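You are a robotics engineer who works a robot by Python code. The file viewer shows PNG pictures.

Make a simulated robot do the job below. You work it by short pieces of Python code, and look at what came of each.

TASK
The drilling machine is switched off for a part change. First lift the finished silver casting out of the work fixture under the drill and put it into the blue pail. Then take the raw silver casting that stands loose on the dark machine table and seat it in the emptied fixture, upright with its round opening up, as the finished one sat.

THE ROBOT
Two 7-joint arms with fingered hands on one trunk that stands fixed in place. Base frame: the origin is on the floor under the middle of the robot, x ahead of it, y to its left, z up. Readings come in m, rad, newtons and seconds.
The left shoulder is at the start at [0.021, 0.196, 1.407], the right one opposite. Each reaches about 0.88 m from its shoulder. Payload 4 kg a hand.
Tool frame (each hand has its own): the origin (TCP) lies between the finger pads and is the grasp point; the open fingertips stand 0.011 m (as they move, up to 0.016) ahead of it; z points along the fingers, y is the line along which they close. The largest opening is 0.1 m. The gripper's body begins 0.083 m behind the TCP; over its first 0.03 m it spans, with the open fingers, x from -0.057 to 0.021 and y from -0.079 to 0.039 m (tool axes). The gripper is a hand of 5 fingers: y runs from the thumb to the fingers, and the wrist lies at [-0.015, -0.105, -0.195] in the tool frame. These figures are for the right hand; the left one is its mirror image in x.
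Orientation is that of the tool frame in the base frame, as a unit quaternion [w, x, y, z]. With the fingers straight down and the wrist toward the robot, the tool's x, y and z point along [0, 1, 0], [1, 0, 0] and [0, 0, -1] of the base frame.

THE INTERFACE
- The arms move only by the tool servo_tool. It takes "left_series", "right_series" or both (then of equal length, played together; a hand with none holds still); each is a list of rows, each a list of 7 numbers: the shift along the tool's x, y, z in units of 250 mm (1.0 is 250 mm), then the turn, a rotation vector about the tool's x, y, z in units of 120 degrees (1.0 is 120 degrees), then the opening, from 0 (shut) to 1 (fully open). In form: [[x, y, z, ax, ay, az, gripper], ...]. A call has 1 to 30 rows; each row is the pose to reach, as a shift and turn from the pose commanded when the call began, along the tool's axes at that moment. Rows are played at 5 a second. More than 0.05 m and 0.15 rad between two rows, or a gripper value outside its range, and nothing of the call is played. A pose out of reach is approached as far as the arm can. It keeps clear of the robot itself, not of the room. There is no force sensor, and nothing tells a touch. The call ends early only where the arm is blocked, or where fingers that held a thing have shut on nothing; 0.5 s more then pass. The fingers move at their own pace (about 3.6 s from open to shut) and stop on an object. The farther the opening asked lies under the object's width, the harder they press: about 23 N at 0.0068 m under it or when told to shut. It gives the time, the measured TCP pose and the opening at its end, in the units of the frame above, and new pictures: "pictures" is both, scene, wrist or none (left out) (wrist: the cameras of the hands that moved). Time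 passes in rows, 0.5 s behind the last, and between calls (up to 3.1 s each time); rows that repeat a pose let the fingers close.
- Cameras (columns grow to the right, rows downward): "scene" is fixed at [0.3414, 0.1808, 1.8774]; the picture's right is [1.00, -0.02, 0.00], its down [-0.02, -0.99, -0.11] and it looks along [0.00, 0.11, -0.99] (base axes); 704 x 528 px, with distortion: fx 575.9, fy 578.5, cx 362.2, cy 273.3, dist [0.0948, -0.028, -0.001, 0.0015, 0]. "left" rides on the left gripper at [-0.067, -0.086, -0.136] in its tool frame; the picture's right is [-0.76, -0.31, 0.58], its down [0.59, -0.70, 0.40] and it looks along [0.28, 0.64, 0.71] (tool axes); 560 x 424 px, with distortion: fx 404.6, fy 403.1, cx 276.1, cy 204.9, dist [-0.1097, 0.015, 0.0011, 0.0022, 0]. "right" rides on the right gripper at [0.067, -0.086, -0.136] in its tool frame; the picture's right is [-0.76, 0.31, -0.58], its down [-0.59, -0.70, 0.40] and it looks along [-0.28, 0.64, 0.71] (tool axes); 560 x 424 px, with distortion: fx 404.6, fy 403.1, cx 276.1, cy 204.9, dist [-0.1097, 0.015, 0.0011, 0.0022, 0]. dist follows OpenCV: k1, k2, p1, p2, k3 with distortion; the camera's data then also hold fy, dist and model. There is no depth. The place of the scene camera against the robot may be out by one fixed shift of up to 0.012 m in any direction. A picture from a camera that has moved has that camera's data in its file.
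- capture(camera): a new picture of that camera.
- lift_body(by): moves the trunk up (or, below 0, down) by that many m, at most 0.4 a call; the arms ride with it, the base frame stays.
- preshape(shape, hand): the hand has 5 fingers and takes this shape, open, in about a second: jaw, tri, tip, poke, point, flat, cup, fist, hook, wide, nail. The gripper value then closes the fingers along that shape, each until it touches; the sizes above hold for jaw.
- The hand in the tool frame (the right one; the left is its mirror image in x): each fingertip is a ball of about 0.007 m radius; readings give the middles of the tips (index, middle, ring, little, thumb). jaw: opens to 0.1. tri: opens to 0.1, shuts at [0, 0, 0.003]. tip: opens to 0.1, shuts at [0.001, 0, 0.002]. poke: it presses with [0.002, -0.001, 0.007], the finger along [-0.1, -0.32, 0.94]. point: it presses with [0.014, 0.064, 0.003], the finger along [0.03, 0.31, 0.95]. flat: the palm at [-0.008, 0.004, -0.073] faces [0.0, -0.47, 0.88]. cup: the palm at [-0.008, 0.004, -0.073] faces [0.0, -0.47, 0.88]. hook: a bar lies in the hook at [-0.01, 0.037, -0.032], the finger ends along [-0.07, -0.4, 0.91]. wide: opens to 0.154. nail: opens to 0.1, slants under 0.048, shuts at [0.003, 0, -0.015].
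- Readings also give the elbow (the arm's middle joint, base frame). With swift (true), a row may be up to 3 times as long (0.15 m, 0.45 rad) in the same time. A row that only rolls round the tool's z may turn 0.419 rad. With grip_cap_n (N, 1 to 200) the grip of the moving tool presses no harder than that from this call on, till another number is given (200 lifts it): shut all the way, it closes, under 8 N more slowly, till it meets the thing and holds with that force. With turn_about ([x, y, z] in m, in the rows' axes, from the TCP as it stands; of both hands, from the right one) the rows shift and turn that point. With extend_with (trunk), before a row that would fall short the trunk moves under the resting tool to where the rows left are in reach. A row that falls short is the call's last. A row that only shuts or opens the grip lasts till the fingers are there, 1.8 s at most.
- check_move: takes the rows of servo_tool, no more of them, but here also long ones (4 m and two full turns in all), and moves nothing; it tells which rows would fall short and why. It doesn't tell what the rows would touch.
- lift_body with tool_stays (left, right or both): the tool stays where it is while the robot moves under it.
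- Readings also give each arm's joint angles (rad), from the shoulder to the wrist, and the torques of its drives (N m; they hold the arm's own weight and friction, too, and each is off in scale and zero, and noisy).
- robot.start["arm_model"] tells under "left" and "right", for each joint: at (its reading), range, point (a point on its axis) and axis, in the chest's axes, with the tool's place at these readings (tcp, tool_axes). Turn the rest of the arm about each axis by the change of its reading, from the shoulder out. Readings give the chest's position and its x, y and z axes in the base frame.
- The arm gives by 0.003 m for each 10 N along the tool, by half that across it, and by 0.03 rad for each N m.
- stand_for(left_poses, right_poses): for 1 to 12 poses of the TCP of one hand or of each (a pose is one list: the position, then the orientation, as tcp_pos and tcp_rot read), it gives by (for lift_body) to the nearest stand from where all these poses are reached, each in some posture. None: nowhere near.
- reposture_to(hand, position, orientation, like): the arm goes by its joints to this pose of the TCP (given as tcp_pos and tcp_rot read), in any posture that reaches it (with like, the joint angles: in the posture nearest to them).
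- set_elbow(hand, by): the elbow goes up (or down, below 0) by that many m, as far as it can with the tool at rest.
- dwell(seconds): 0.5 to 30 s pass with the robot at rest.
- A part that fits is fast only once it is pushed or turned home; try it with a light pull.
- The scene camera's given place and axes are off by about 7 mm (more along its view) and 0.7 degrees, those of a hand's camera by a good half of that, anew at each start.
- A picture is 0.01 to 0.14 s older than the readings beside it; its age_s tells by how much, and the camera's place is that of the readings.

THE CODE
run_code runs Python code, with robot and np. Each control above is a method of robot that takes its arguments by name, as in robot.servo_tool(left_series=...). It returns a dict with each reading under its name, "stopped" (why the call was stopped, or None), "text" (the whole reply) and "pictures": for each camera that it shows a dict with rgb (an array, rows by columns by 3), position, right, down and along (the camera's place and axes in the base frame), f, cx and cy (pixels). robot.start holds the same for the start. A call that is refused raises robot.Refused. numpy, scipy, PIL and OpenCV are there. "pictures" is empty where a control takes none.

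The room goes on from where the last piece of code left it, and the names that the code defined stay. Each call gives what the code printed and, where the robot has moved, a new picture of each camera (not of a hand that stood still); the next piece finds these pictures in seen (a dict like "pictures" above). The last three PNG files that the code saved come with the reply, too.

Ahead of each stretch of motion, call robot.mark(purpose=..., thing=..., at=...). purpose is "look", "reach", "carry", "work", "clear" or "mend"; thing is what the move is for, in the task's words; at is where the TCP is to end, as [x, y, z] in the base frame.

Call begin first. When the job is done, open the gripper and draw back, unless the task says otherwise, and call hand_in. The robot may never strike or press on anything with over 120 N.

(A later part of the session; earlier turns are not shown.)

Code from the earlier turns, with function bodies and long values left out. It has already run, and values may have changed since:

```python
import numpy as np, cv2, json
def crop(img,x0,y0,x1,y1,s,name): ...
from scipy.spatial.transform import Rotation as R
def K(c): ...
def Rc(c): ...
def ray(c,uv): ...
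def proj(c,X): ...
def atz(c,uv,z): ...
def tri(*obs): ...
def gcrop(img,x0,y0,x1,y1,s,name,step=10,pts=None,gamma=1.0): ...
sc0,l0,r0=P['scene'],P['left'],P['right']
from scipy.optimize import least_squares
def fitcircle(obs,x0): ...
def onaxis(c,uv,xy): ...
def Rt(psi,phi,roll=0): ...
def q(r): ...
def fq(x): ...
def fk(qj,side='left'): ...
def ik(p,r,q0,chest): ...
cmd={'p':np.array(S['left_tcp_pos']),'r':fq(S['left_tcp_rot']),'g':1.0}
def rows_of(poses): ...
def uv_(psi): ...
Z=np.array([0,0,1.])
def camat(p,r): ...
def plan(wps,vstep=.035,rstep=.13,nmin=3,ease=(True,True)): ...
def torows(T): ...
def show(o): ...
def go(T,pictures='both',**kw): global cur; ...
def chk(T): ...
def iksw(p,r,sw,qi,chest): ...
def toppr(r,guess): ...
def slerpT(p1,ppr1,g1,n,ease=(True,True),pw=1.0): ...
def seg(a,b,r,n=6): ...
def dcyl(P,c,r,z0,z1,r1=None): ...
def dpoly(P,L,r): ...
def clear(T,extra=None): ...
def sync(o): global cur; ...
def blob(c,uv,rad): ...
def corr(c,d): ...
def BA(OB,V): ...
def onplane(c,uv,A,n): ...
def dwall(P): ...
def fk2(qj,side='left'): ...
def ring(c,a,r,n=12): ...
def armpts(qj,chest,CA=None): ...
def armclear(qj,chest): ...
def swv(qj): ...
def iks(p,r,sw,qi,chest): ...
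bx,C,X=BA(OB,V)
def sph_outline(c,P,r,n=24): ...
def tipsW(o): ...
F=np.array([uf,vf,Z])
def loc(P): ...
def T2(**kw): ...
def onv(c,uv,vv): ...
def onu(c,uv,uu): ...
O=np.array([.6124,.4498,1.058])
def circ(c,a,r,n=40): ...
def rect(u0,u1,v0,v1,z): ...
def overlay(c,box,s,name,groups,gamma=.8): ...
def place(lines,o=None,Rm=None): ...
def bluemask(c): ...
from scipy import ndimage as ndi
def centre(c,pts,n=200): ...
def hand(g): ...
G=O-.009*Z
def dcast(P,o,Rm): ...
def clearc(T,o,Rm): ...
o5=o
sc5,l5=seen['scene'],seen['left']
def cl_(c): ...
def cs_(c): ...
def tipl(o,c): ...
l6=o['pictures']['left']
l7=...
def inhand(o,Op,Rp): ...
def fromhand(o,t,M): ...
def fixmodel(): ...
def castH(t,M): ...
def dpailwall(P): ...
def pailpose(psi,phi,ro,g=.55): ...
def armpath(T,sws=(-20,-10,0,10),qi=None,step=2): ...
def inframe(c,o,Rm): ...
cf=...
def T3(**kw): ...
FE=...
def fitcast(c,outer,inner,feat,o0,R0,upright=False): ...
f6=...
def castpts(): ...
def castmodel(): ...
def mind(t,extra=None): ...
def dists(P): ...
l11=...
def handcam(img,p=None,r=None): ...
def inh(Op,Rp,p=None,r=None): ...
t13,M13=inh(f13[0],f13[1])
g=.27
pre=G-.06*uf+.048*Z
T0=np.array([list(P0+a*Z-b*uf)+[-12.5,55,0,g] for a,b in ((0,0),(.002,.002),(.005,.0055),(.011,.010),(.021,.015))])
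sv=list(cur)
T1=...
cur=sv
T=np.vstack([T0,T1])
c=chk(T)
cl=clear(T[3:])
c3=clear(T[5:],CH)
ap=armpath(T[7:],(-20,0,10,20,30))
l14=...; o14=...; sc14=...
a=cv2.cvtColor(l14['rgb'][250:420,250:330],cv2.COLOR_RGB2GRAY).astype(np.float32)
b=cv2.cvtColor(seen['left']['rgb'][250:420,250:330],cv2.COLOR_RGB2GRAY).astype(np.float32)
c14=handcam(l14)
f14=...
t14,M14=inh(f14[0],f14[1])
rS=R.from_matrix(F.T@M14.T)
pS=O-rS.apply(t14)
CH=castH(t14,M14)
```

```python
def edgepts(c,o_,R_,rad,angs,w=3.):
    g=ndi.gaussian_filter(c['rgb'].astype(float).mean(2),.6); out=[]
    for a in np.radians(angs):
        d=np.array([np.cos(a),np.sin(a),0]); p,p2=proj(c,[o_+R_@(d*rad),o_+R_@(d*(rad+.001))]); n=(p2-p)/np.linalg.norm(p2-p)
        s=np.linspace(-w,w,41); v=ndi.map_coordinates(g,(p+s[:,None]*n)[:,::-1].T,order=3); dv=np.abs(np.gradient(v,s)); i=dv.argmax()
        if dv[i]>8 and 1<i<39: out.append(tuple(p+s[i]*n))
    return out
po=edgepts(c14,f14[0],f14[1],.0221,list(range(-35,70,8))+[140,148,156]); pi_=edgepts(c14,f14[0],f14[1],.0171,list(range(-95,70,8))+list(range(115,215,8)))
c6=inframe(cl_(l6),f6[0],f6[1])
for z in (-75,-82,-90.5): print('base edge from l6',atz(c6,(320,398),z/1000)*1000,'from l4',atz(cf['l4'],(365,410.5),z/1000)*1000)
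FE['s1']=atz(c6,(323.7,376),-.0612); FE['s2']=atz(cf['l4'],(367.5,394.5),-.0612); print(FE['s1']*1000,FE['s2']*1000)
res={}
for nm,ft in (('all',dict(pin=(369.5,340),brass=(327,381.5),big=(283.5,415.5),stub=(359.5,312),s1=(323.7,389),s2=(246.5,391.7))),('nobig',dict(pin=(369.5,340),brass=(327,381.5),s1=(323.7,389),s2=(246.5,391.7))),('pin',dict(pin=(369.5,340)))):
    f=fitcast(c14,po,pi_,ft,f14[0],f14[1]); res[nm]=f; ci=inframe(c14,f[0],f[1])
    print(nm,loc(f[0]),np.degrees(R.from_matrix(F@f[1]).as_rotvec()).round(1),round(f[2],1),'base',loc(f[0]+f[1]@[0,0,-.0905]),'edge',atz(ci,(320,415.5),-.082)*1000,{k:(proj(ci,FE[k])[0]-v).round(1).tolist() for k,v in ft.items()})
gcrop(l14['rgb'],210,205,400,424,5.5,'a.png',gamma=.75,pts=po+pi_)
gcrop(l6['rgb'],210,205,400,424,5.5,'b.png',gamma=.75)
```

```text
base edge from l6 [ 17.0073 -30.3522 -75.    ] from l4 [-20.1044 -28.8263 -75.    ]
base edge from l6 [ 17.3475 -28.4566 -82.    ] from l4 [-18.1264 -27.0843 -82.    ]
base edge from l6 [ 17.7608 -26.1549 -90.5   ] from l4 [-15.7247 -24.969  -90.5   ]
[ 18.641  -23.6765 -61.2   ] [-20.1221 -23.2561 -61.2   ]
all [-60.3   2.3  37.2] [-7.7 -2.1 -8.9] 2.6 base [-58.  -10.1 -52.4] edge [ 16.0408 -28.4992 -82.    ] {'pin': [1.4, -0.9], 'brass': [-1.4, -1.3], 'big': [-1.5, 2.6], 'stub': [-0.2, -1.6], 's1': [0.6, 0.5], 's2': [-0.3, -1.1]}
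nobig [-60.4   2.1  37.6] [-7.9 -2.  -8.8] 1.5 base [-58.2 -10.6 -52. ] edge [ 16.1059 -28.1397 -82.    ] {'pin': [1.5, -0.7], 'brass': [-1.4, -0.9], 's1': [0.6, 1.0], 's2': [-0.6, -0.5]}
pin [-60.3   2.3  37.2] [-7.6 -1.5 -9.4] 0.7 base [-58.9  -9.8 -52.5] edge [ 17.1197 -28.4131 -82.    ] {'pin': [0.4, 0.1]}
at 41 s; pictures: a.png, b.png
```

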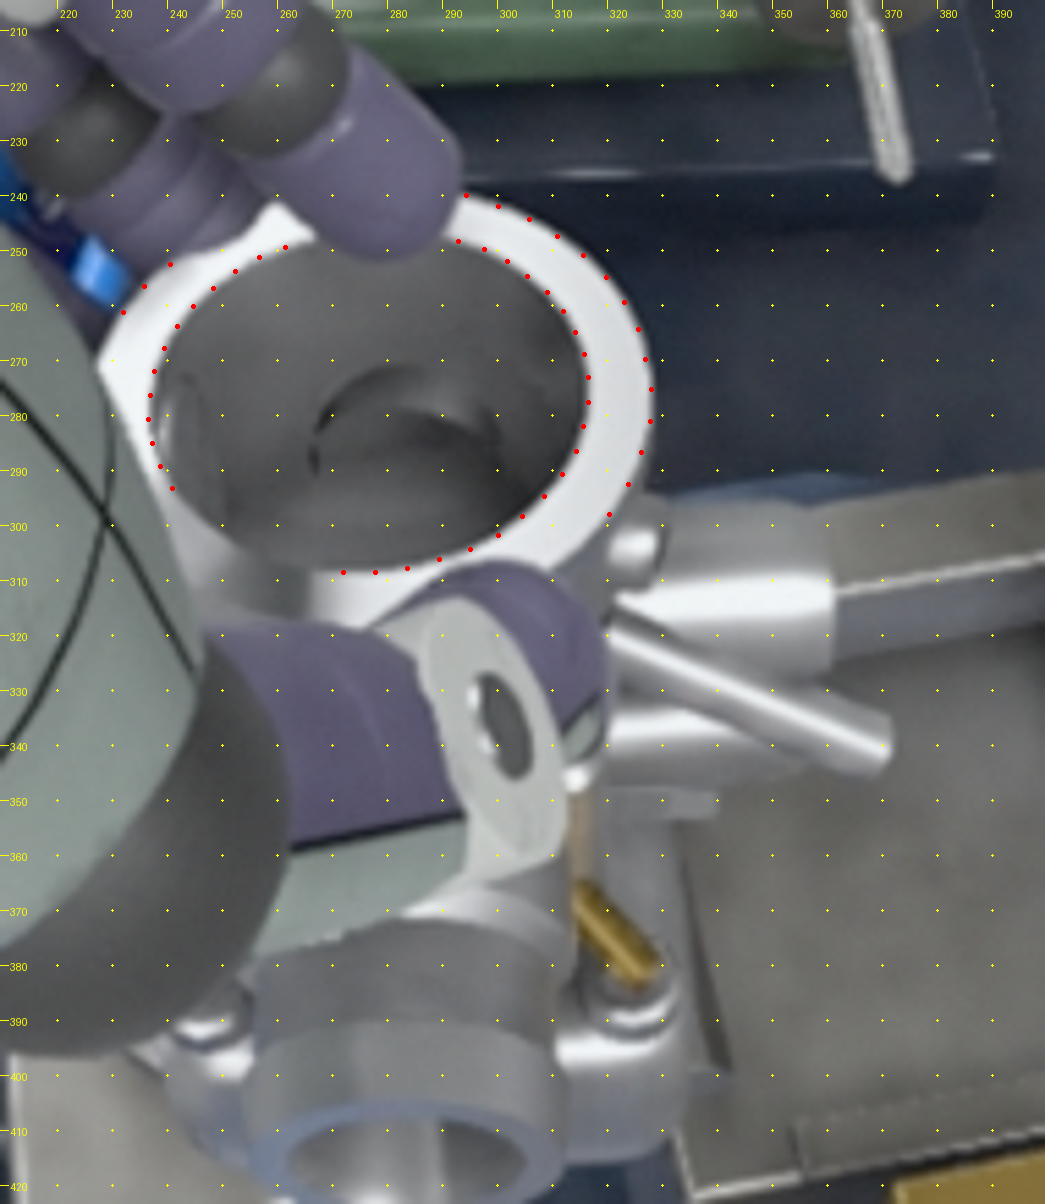

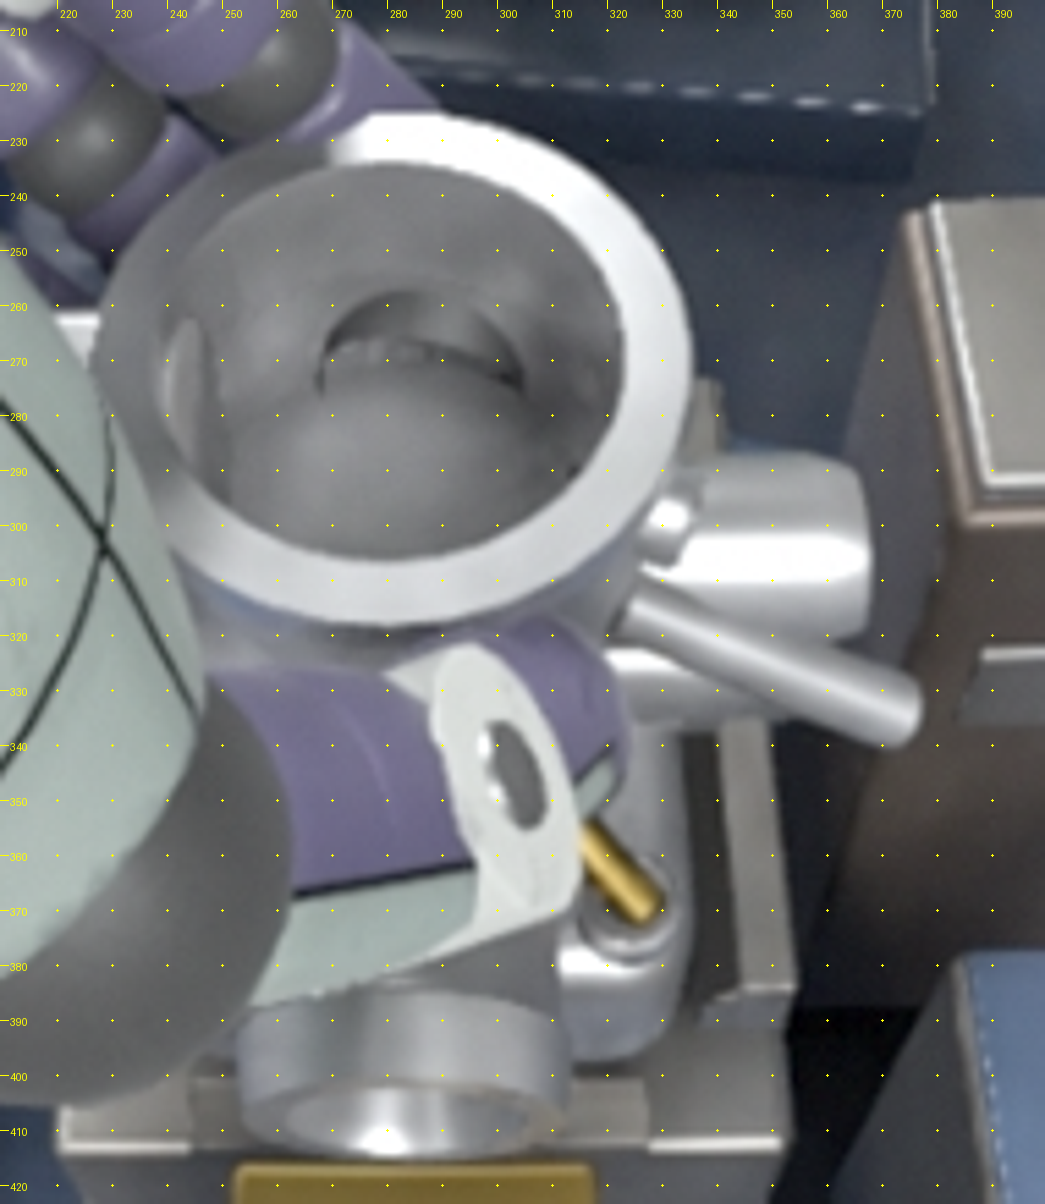

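```python
f14=res['all']; t14,M14=inh(f14[0],f14[1]); CH=castH(t14,M14)
def handfor(off,t,M,rv=(0,0,0)):
    Rw=F.T@R.from_rotvec(np.radians(rv)).as_matrix(); r=R.from_matrix(Rw@M.T)
    base=O+(np.array(off)/1000+[0,0,-.0905])@F; p=base+Rw@[0,0,.0905]-r.apply(t); return list(p)+list(toppr(r,[58,55,-8]))
ch14=np.array(o14['chest position'])
for off in ((0,-2,16),(0,0,0)):
    w=handfor(off,t14,M14); print(np.round(w,4),iks(w[:3],Rt(*w[3:]),-10,np.array(o14['left_joint angles']),ch14),clear([w+[.33]]))
T=plan([handfor((-30,-5,27),t14,M14,(-3.5,-1,-4))+[g],handfor((-6,-2.5,19),t14,M14,(-.5,0,-.5))+[g],handfor((-.5,-2,16),t14,M14)+[g]],vstep=.009,rstep=.03)
print(len(T),chk(T),clear(T),clear(T,CH),sep='\n')
print(chk(np.vstack([T,[handfor((0,0,0),t14,M14)+[g]]])))
```

```text
[ 0.6161  0.4472  1.0755 57.3493 55.6287 -9.7082] (array([ 1.2852,  0.1166,  0.1058,  0.1862, -0.9767, -1.8037,  2.6361]), np.float64(0.016771546079494826)) {'drill': (0.009, 0.0, [-0.008, 0.022, -0.08]), 'post': (0.042, 0.0, [0.0, -0.024, 0.003]), 'side': (0.048, 0.0, [0.01, 0.024, 0.004])}
[ 0.6146  0.4486  1.0595 57.3493 55.6287 -9.7082] (array([ 1.2611,  0.1181,  0.1096,  0.1862, -0.9724, -1.7815,  2.6538]), np.float64(0.026510752791046865)) {'drill': (0.015, 0.0, [-0.008, 0.022, -0.08]), 'post': (0.034, 0.0, [0.0, -0.024, 0.003]), 'side': (0.038, 0.0, [0.01, 0.024, 0.004])}
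10
every row is in reach
{'drill': (0.009, 9.0, [-0.008, 0.022, -0.08]), 'post': (0.042, 9.0, [0.0, -0.02, 0.003]), 'side': (0.049, 9.0, [0.01, 0.02, 0.004])}
{'drill': (0.036, 3.3, [-0.017, -0.005, 0.013]), 'post': (0.012, 9.0, [-0.013, -0.019, 0.039]), 'side': (0.022, 9.0, [0.009, 0.03, 0.04]), 'clamp': (0.034, 9.0, [0.046, -0.045, 0.033]), 'knob': (0.013, 4.3, [0.068, 0.02, 0.069]), 'hose': (0.045, 0.0, [0.068, 0.02, 0.069])}
left hand would fall short: row 11 (row 11: the arm is stretched; short by 0.013 m and 0.0 rad; the last pose is in reach with the trunk moved by -0.05 m; with extend_with the robot looks for a place from which the rows are in reach)
at 41 s; pictures: scene
```

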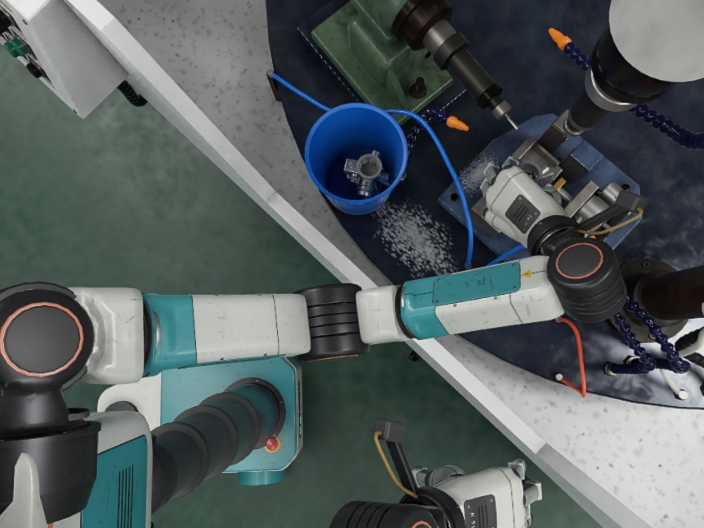

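```python
q14=np.array(o14['left_joint angles'])
for rv in ((-2,0,0),(-2,-1,-1),(-3,0,-1),(-3,-1,-1),(-3,-1,-2),(-4,-1,-1)):
    w=handfor((0,-.5,0),t14,M14,rv); w2=handfor((-.5,-2,17),t14,M14,rv); x,e=iks(w[:3],Rt(*w[3:]),-10,q14,ch14)
    T=plan([handfor((-30,-5,27),t14,M14,(-5,-1,-4))+[g],w2+[g],w+[g]],vstep=.009,rstep=.03)
    print(rv,np.round(w,4),x.round(2),round(e,4),clear([w2+[.33]])['drill'],chk(T))
for dz in (-.03,-.05):
    w=handfor((0,0,0),t14,M14); print(dz,iks(w[:3],Rt(*w[3:]),-10,q14,ch14+dz*Z))
print('G earlier',iks(G,Rt(63,55),swv(o5['left_joint angles']),q14,ch14),o5['left_joint angles'])
```

```text
(-2, 0, 0) [ 0.6127  0.4506  1.0595 58.671  56.079  -7.3535] [ 1.27  0.13  0.11  0.19 -0.95 -1.78  2.66] 0.002 (0.009, 0.0, [-0.008, 0.022, -0.08]) every row is in reach
(-2, -1, -1) [ 0.6116  0.4494  1.0595 57.8486 55.0889 -7.0706] [ 1.15  0.09  0.23  0.44 -1.09 -1.81  2.54] 0.0 (0.012, 0.0, [-0.008, 0.022, -0.08]) every row is in reach
(-3, 0, -1) [ 0.6116  0.4517  1.0595 58.3253 56.2955 -6.1783] [ 1.15  0.1   0.23  0.44 -1.07 -1.81  2.53] 0.0 (0.009, 0.0, [-0.008, 0.022, -0.08]) every row is in reach
(-3, -1, -1) [ 0.6104  0.4506  1.0595 58.5149 55.3253 -5.8875] [ 1.12  0.09  0.23  0.5  -1.08 -1.82  2.51] 0.0 (0.012, 0.0, [-0.008, 0.022, -0.08]) every row is in reach
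(-3, -1, -2) [ 0.6104  0.4506  1.0595 57.5137 55.2978 -5.8904] [ 1.09  0.08  0.23  0.55 -1.09 -1.82  2.48] 0.0 (0.012, 0.0, [-0.008, 0.022, -0.08]) every row is in reach
(-4, -1, -1) [ 0.6093  0.4517  1.0594 59.1731 55.5729 -4.7112] [ 1.1   0.08  0.23  0.55 -1.07 -1.82  2.49] 0.0 (0.012, 0.0, [-0.007, 0.008, -0.086]) every row is in reach
-0.03 (array([ 1.2938,  0.1086,  0.2018,  0.2137, -1.0833, -1.8224,  2.5998]), np.float64(1.1102230246251565e-14))
-0.05 (array([ 1.2411,  0.0915,  0.2128,  0.3891, -1.121 , -1.8804,  2.4897]), np.float64(3.2795988147427124e-12))
G earlier (array([ 1.0791,  0.077 ,  0.265 ,  0.5817, -1.0491, -1.7961,  2.5373]), np.float64(2.489786155024376e-11)) [1.079, 0.077, 0.265, 0.583, -1.051, -1.798, 2.536]
at 41 s; pictures: scene
```

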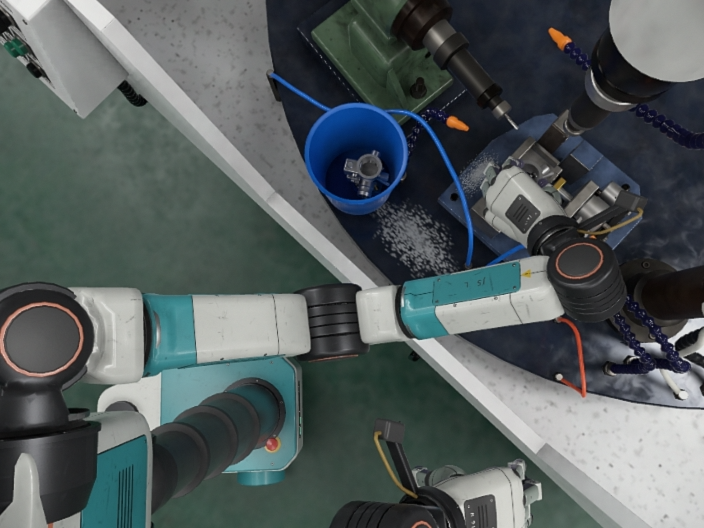

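```python
rv=(-2,-1,-1)
T=plan([handfor((-30,-5.5,27),t14,M14,(-4.5,-1.5,-4))+[g],handfor((-7,-2.5,19),t14,M14,(-2.3,-1,-1.3))+[g],handfor((0,-2,16),t14,M14,rv)+[g]],vstep=.01,rstep=.03)
c=chk(T); cl=clear(T); c2=clear(T,CH); print(len(T),c,cl,c2,sep='\n')
if c.startswith('every') and min(v[0] for v in cl.values())>.01 and min(v[0] for v in c2.values())>.007:
    o=go(T); o15=o; l15=o['pictures']['left']; sc15=o['pictures']['scene']; c15=handcam(l15)
    pw=cmd['r'].apply(t14)+cmd['p'],cmd['r'].as_matrix()@M14
    overlay(c15,(200,200,470,424),4.8,'a.png',[(place(fixmodel()),(0,255,0)),(place(castmodel()[:6],*pw),(255,0,0))])
    overlay(cs_(sc15),(480,100,620,240),7,'b.png',[(place(castmodel()[:2],*pw),(255,0,0))])
```

```text
9
every row is in reach
{'drill': (0.011, 8.0, [-0.008, 0.022, -0.08]), 'post': (0.042, 8.0, [0.0, -0.02, 0.003]), 'side': (0.047, 8.0, [0.01, 0.02, 0.004])}
{'drill': (0.036, 3.0, [-0.017, -0.005, 0.013]), 'post': (0.013, 8.0, [-0.013, -0.019, 0.039]), 'side': (0.02, 8.0, [0.009, 0.03, 0.04]), 'clamp': (0.036, 8.0, [0.046, -0.045, 0.033]), 'knob': (0.013, 3.7, [0.068, 0.02, 0.069]), 'hose': (0.045, 0.0, [0.068, 0.02, 0.069])}
t 44.4 stopped None pos [0.6113, 0.447, 1.075] err mm [-1.3 -1.3 -0.5] rot err deg [-0.27 -0.11  0.1 ] w 0.0318
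 q [1.127, 0.094, 0.155, 0.525, -1.026, -1.864, 2.492] tau [32.61, -0.09, -0.8, 7.47, -0.95, -0.08, 0.02] elbow [0.3416, 0.2327, 1.2254] chest [0.0045, 0.0006, 1.3473]
 tips [[-0.0063, 0.0191, 0.0028], [0.0104, 0.0254, 0.0046], [0.0281, 0.0222, 0.0008], [0.0425, 0.0208, -0.0107], [0.0007, -0.0232, 0.0023]]
at 44 s; pictures: scene, left, a.png, b.png
```

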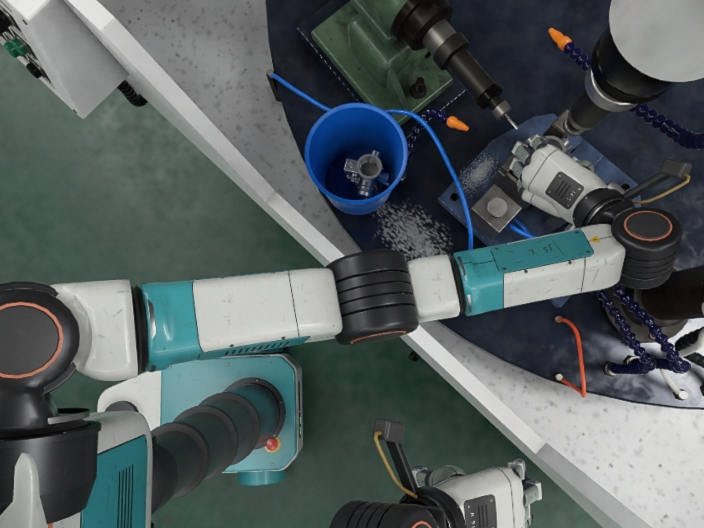

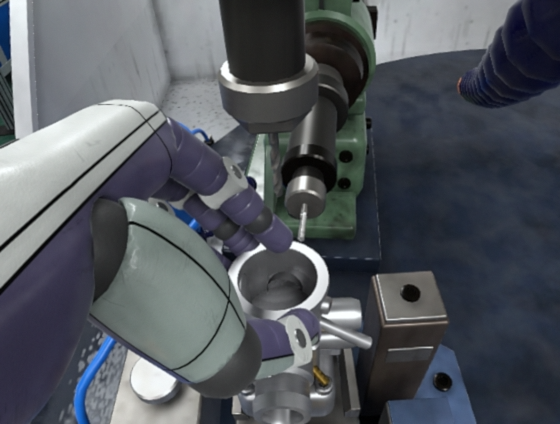

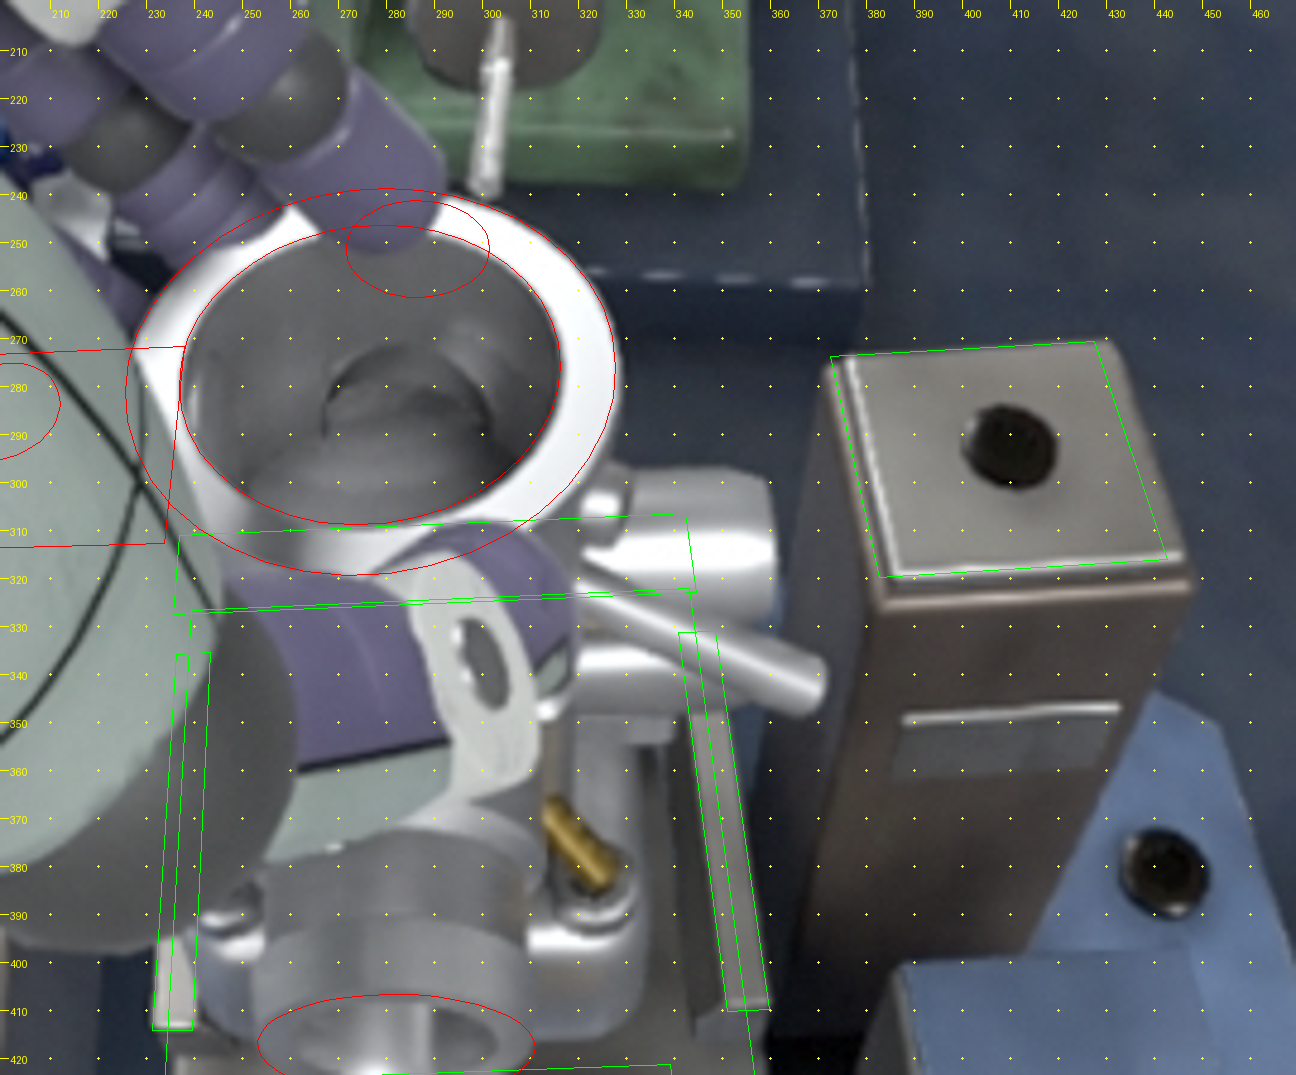

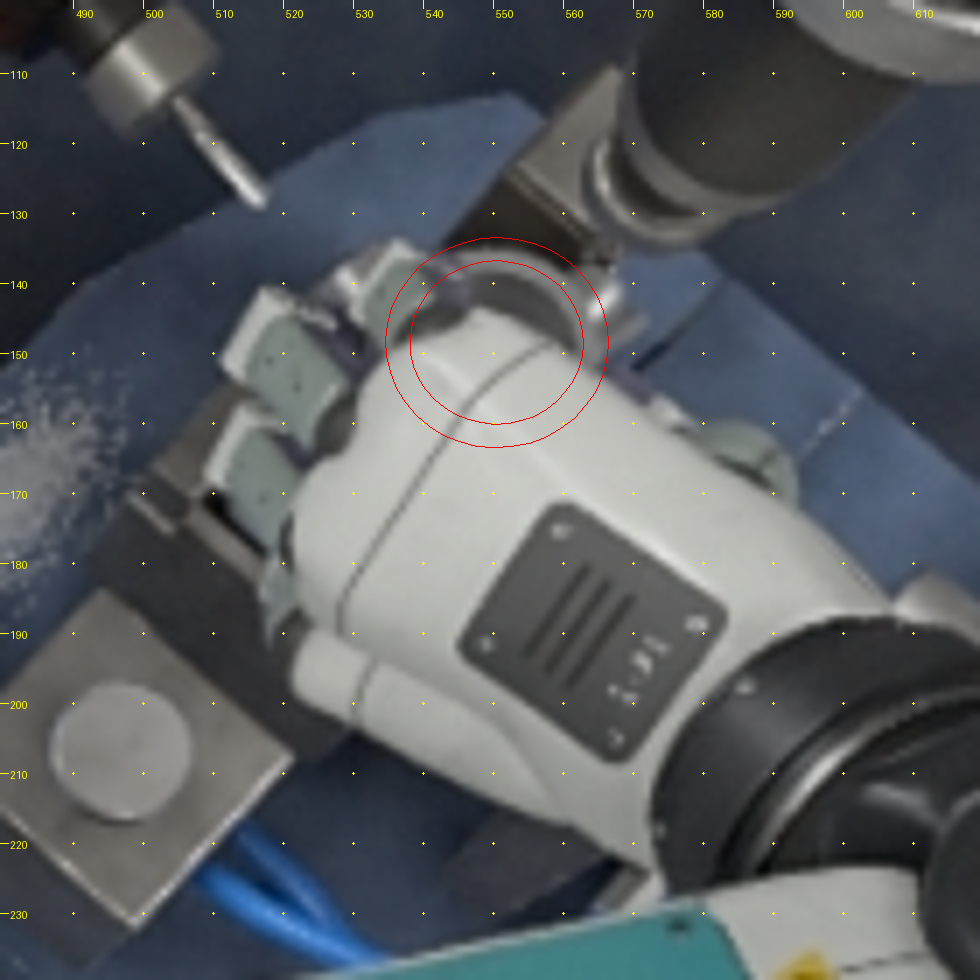

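```python
c6w=cl_(l6); c7w=cl_(l7); c14w=cl_(l14)
LM={'ph':X['posthole'],'p1':X['post1'],'p2':X['post2'],'sd':X['sdtip']}
LM['hole']=tri((c6w,blob(l6,(439,355),15)),(C['sc'],blob(sc0,(625.5,186.5),5)))[0]
ob6=dict(ph=blob(l6,(416.5,263.5),16),p1=(440,240),p2=(455,291),sd=(297,201.5),lipB=(353.5,384.5),hole=blob(l6,(439,355),15))
ob15=dict(ph=blob(l15,(410,292.5),15),p1=(431,270.7),p2=(445.5,316),sd=(301,240),lipB=(359.7,409.5),hole=blob(l15,(442,381.5),14))
zz=dict(ph=1.0414,p1=1.0407,p2=1.0407,sd=1.0327,lipB=O[2]-.0805,hole=.914)
c6ref=cl_(camat(G,Rt(63,55))); c6ref=dict(c6ref,position=(c6ref['position']+c6w['position']+cl_(l5)['position'])/3)
L3={k:atz(c6ref,ob6[k],zz[k]) for k in ob6}
def locate(c,ob):
    f=lambda x:np.r_[np.concatenate([proj(corr(c,x),L3[k])[0]-ob[k] for k in ob])/.5,x/np.array([.002]*3+[.005]*3)]
    s=least_squares(f,np.zeros(6),x_scale=.002); return corr(c,s.x),np.abs(s.fun[:-6]).max()*.5
c15r,e=locate(c15,ob15); print(e,(c15r['position']-c15['position'])@F.T*1000)
po=edgepts(c15,*pw,.0221,list(range(-35,70,8))+[140,148,156]); pi_=edgepts(c15,*pw,.0171,list(range(-95,70,8))+list(range(115,215,8)))
f15=fitcast(c15r,po,pi_,dict(pin=(369,342.5),brass=(326,382),stub=(359.3,314),s1=(322.7,389.5),s2=(246,391)),*pw)
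print('rim',loc(f15[0]),np.degrees(R.from_matrix(F@f15[1]).as_rotvec()).round(1),'base',loc(f15[0]+f15[1]@[0,0,-.0905]),f15[2])
f5=fitcast(c6ref,edgepts(cl_(l5),O,F.T,.0221,list(range(-30,110,10))),edgepts(cl_(l5),O,F.T,.0171,list(range(-130,110,10))),dict(pin=(374,330.5),stub=(363.5,302)),O,F.T,True); print('finished sat at',loc(f5[0]),np.degrees(R.from_matrix(F@f5[1]).as_rotvec()).round(1))
print('raw base silhouette',loc(atz(c15r,(239,400),O[2]-.06)),loc(atz(c15r,(334.5,402),O[2]-.06)),loc(atz(c15r,(320,416),O[2]-.067)))
print('fin base silhouette',loc(atz(C['l4'],(352,403),O[2]-.075)),loc(atz(c6ref,(335,383),O[2]-.075)),loc(atz(c6ref,(320,397),O[2]-.082)))
```

```text
0.4605319586387395 [-1.3639  0.0731  0.6281]
rim [-2.8  0.5 16.2] [-1.7 -0.9 -2.4] base [ -1.4  -2.2 -74.2] 2.389557925883065
finished sat at [ 0.8 -0.2  0.8] [0.  0.  0.1]
raw base silhouette [-28.3 -22.9 -60. ] [ 21.9 -25.7 -60. ] [ 14.  -30.2 -67. ]
fin base silhouette [-27.2 -23.3 -75. ] [ 26.8 -23.5 -75. ] [ 19.1 -28.5 -82. ]
at 44 s; pictures: none, as the robot has not moved
```

```python
rv=(-2,-1,0)
T=np.array([handfor(off,t14,M14,r_)+[g] for off,r_ in (((1.3,-1.6,14.5),(-2,-1,-.6)),((2.4,-1.1,12),(-2,-1,-.2)),((2.5,-.8,8.5),rv),((2.5,-.5,5),rv),((2.5,-.4,2.3),rv),((2.5,-.4,.7),rv),((2.5,-.4,-.2),rv))])
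c=chk(T); x,e=iks(T[-1,:3],Rt(*T[-1,3:6]),-10,q14,ch14); print(c,x,e)
if e>1e-4 or x[3]<.25:
    rv=(-2.5,-1.3,-.3)
    T=np.array([handfor(off,t14,M14,r_)+[g] for off,r_ in (((1.3,-1.6,14.5),(-2.1,-1.1,-.7)),((2.4,-1.1,12),(-2.3,-1.2,-.4)),((2.5,-.9,8.5),rv),((2.5,-.7,5),rv),((2.5,-.6,2.3),rv),((2.5,-.6,.8),rv),((2.5,-.6,0),rv))])
    c=chk(T); x,e=iks(T[-1,:3],Rt(*T[-1,3:6]),-10,q14,ch14); print(c,x,e)
if c.startswith('every') and e<1e-4 and x[3]>.25:
    robot.mark(purpose='carry',thing='raw silver casting',at=[float(v) for v in T[-1,:3]])
    o=go(T); o16=o; l16=o['pictures']['left']; sc16=o['pictures']['scene']; c16=handcam(l16)
    pw=cmd['r'].apply(t14)+cmd['p'],cmd['r'].as_matrix()@M14
    overlay(c16,(200,200,470,424),4.8,'a.png',[(place(fixmodel()),(0,255,0)),(place(castmodel()[:6],*pw),(255,0,0))])
```

```text
every row is in reach [ 1.2337  0.1099  0.2159  0.2544 -1.0615 -1.7783  2.6353] 1.6783519019014648e-09
t 46.8 stopped None pos [0.6124, 0.4496, 1.0601] err mm [-0.9 -1.7  0.8] rot err deg [ 0.14 -0.16 -0.27] w 0.0305
 q [1.189, 0.108, 0.166, 0.353, -1.016, -1.81, 2.592] tau [29.9, -0.12, -0.09, 6.08, -0.45, -0.43, -0.07] elbow [0.3494, 0.2376, 1.2429] chest [0.0044, 0.0004, 1.3473]
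 tips [[-0.0063, 0.0191, 0.0028], [0.0098, 0.0263, 0.0033], [0.0268, 0.0218, 0.0011], [0.0425, 0.0208, -0.0107], [0.0007, -0.0232, 0.0023]]
at 47 s; pictures: scene, left, a.png
```

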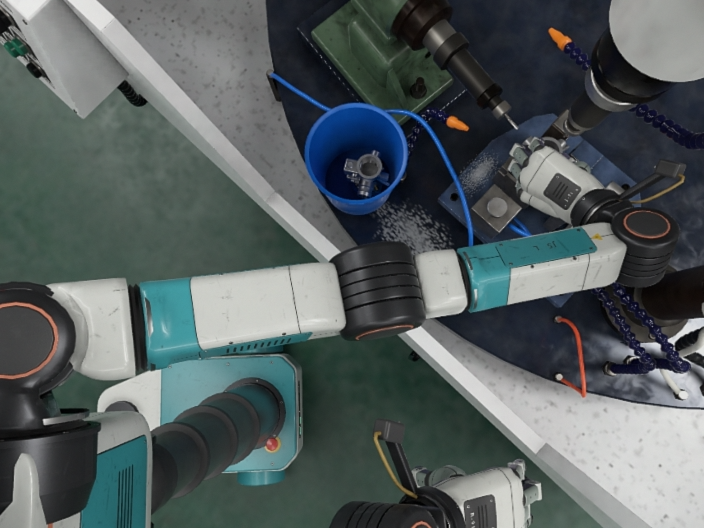

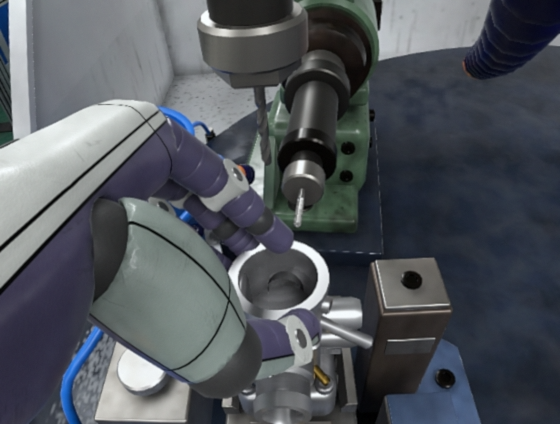

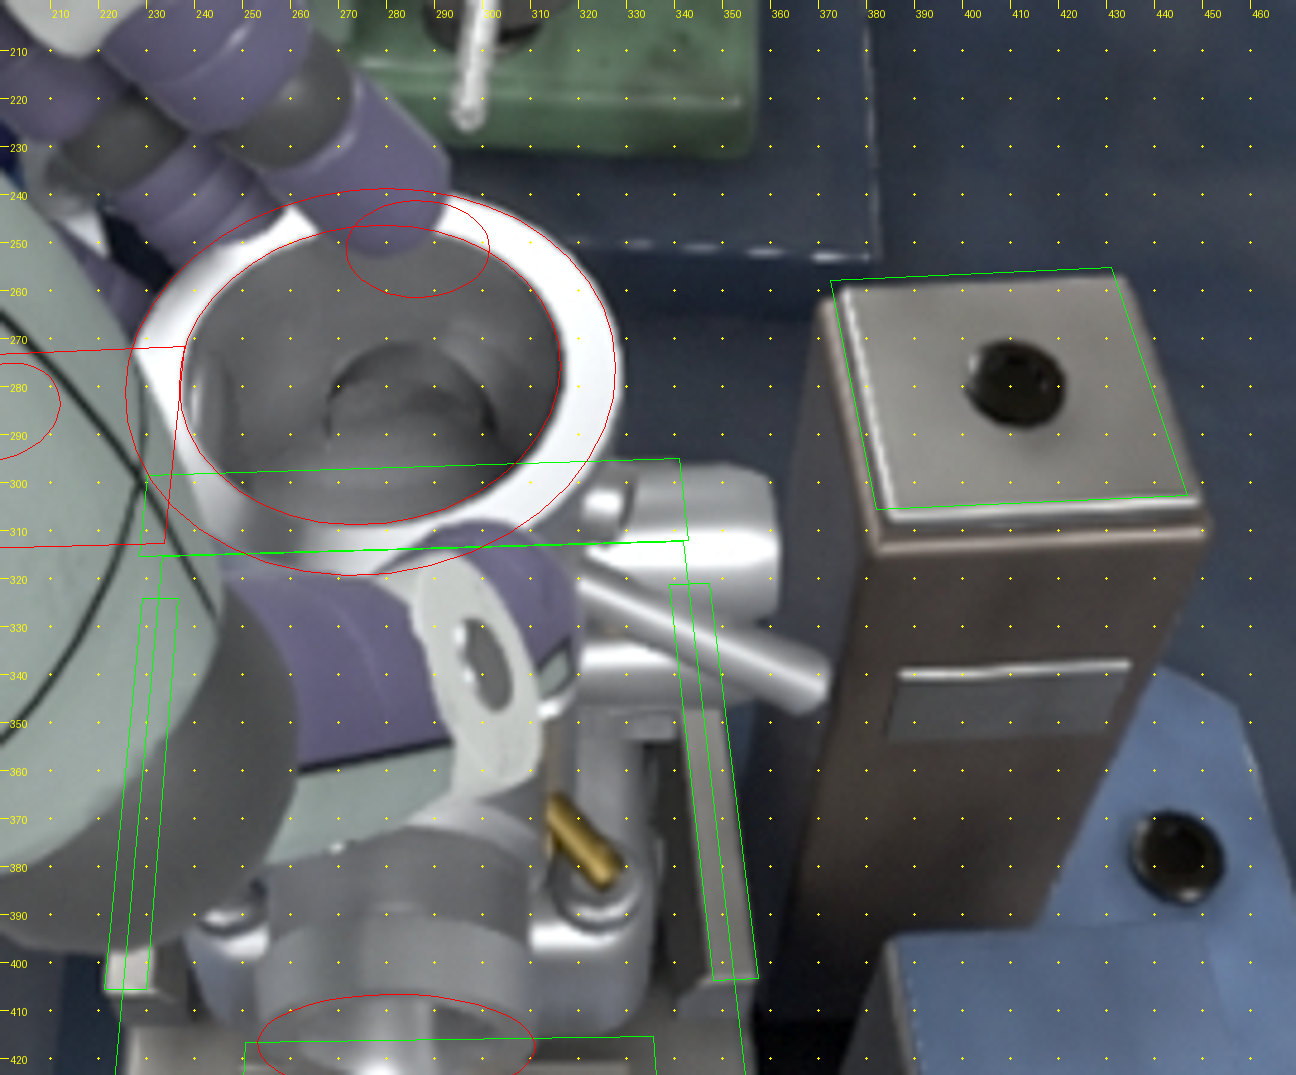

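```python
ob16=dict(ph=blob(l16,(411,279.5),15),p1=(433.5,257),p2=(449.5,304.5),sd=(297.3,225.7),lipB=(357.5,403.5),hole=blob(l16,(444.8,378),14))
c16r,e=locate(c16,ob16); print(e,(c16r['position']-c16['position'])@F.T*1000)
po=edgepts(c16,*pw,.0221,list(range(-35,70,8))+[140,148,156]); pi_=edgepts(c16,*pw,.0171,list(range(-95,70,8))+list(range(115,215,8)))
f16=fitcast(c16r,po,pi_,dict(pin=(369.8,342.3),brass=(326.7,381.7),stub=(360,313.7),s1=(323.3,389),s2=(246.7,390.6)),*pw)
print('rim',loc(f16[0]),np.degrees(R.from_matrix(F@f16[1]).as_rotvec()).round(1),'base',loc(f16[0]+f16[1]@[0,0,-.0905]),f16[2])
print('raw base silhouette',loc(atz(c16r,(239.5,400),O[2]-.075)),loc(atz(c16r,(335.5,400),O[2]-.075)),loc(atz(c16r,(320,415),O[2]-.082)))
gcrop(l16['rgb'],210,370,370,424,8,'a.png',gamma=.7); gcrop(l6['rgb'],210,360,370,424,8,'b.png',gamma=.7)
gcrop(l11['rgb'],310,0,490,100,7,'c.png',gamma=.7)
```

```text
0.5369406045322194 [-1.7698 -0.3787  2.0726]
rim [-0.1  1.9  2.1] [-1.5 -1.1 -1.7] base [  1.5  -0.5 -88.4] 1.6028677322093472
raw base silhouette [-25.3 -21.5 -75. ] [ 25.3 -22.5 -75. ] [ 17.  -27.7 -82. ]
at 47 s; pictures: a.png, b.png, c.png
```

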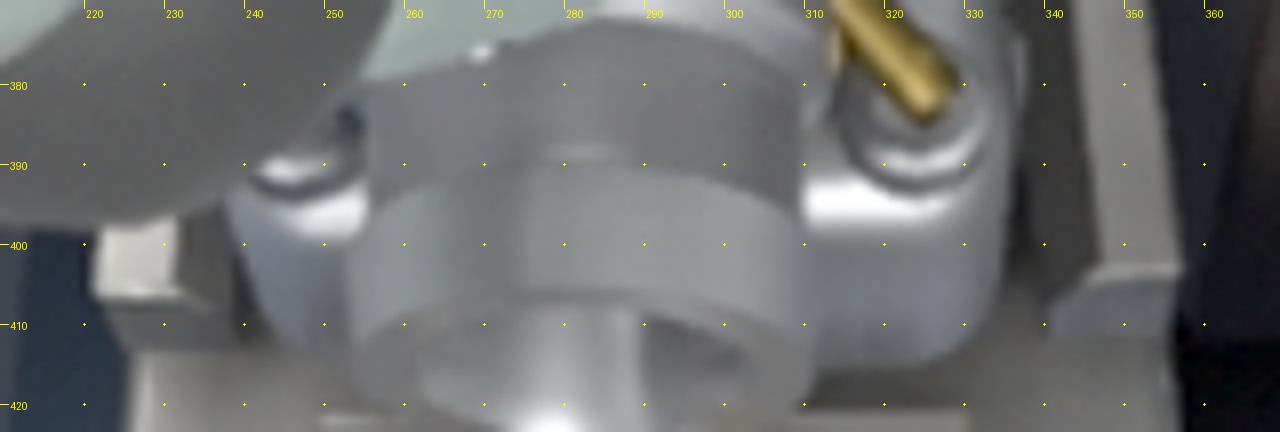

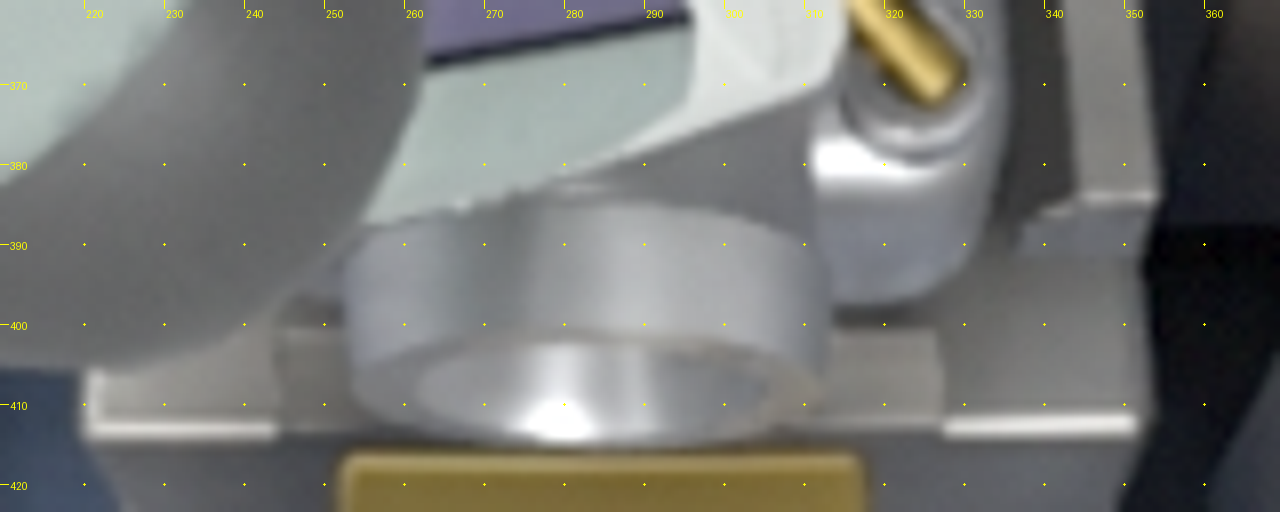

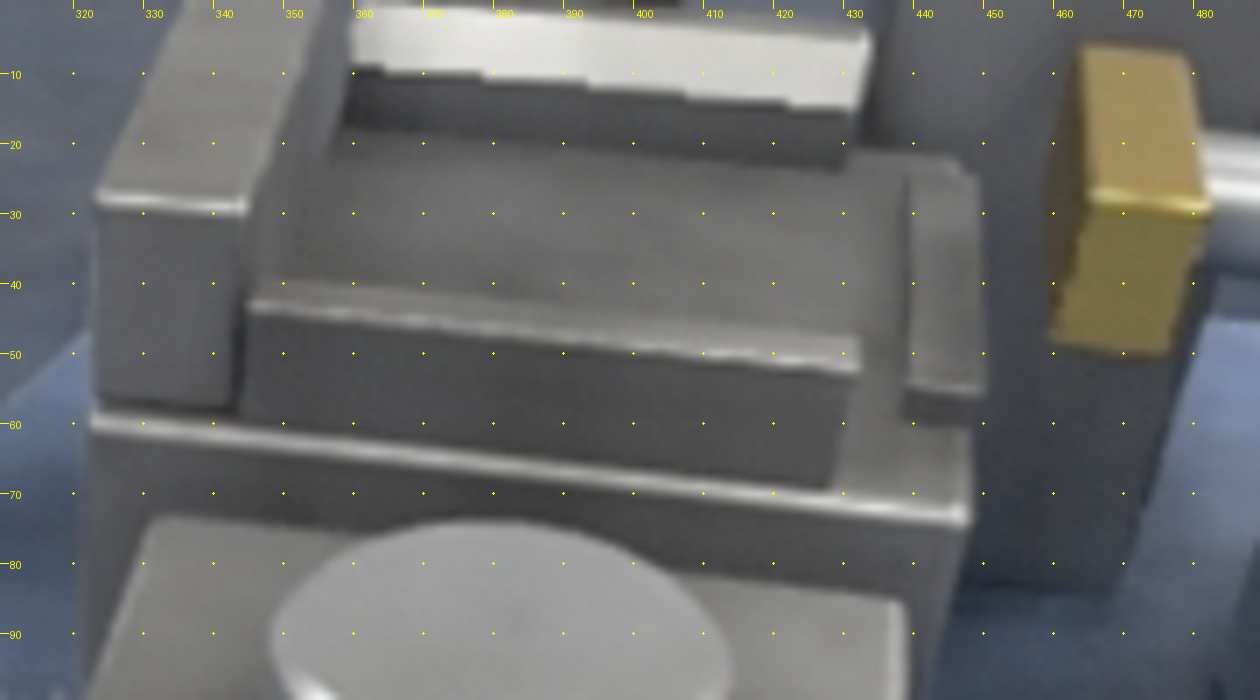

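```python
robot.mark(purpose='clear',thing='raw silver casting',at=[.49,.34,1.14])
o=go(np.array([cur[:6]+[.62]])); o17=o; l17=o['pictures']['left']; c17=handcam(l17)
c17r=dict(c16r,rgb=l17['rgb'])
overlay(c17r,(200,200,470,424),4.8,'a.png',[(place(fixmodel()),(0,255,0)),(place(castmodel()[:6],f5[0],f5[1]),(255,0,0))])
```

```text
t 48.4 stopped None pos [0.6121, 0.4495, 1.0601] err mm [-1.2 -1.8  0.8] rot err deg [-0.24  0.04 -0.32] w 0.0614
 q [1.187, 0.108, 0.166, 0.353, -1.016, -1.81, 2.592] tau [31.51, 0.1, -0.42, 7.12, -0.65, -0.2, -0.03] elbow [0.3455, 0.2372, 1.243] chest [0.0044, 0.0005, 1.3473]
 tips [[-0.0056, 0.0379, 0.004], [0.0103, 0.038, 0.0038], [0.0279, 0.0386, -0.0005], [0.0423, 0.0406, -0.0141], [0.0003, -0.0391, 0.0026]]
at 48 s; pictures: scene, left, a.png
```

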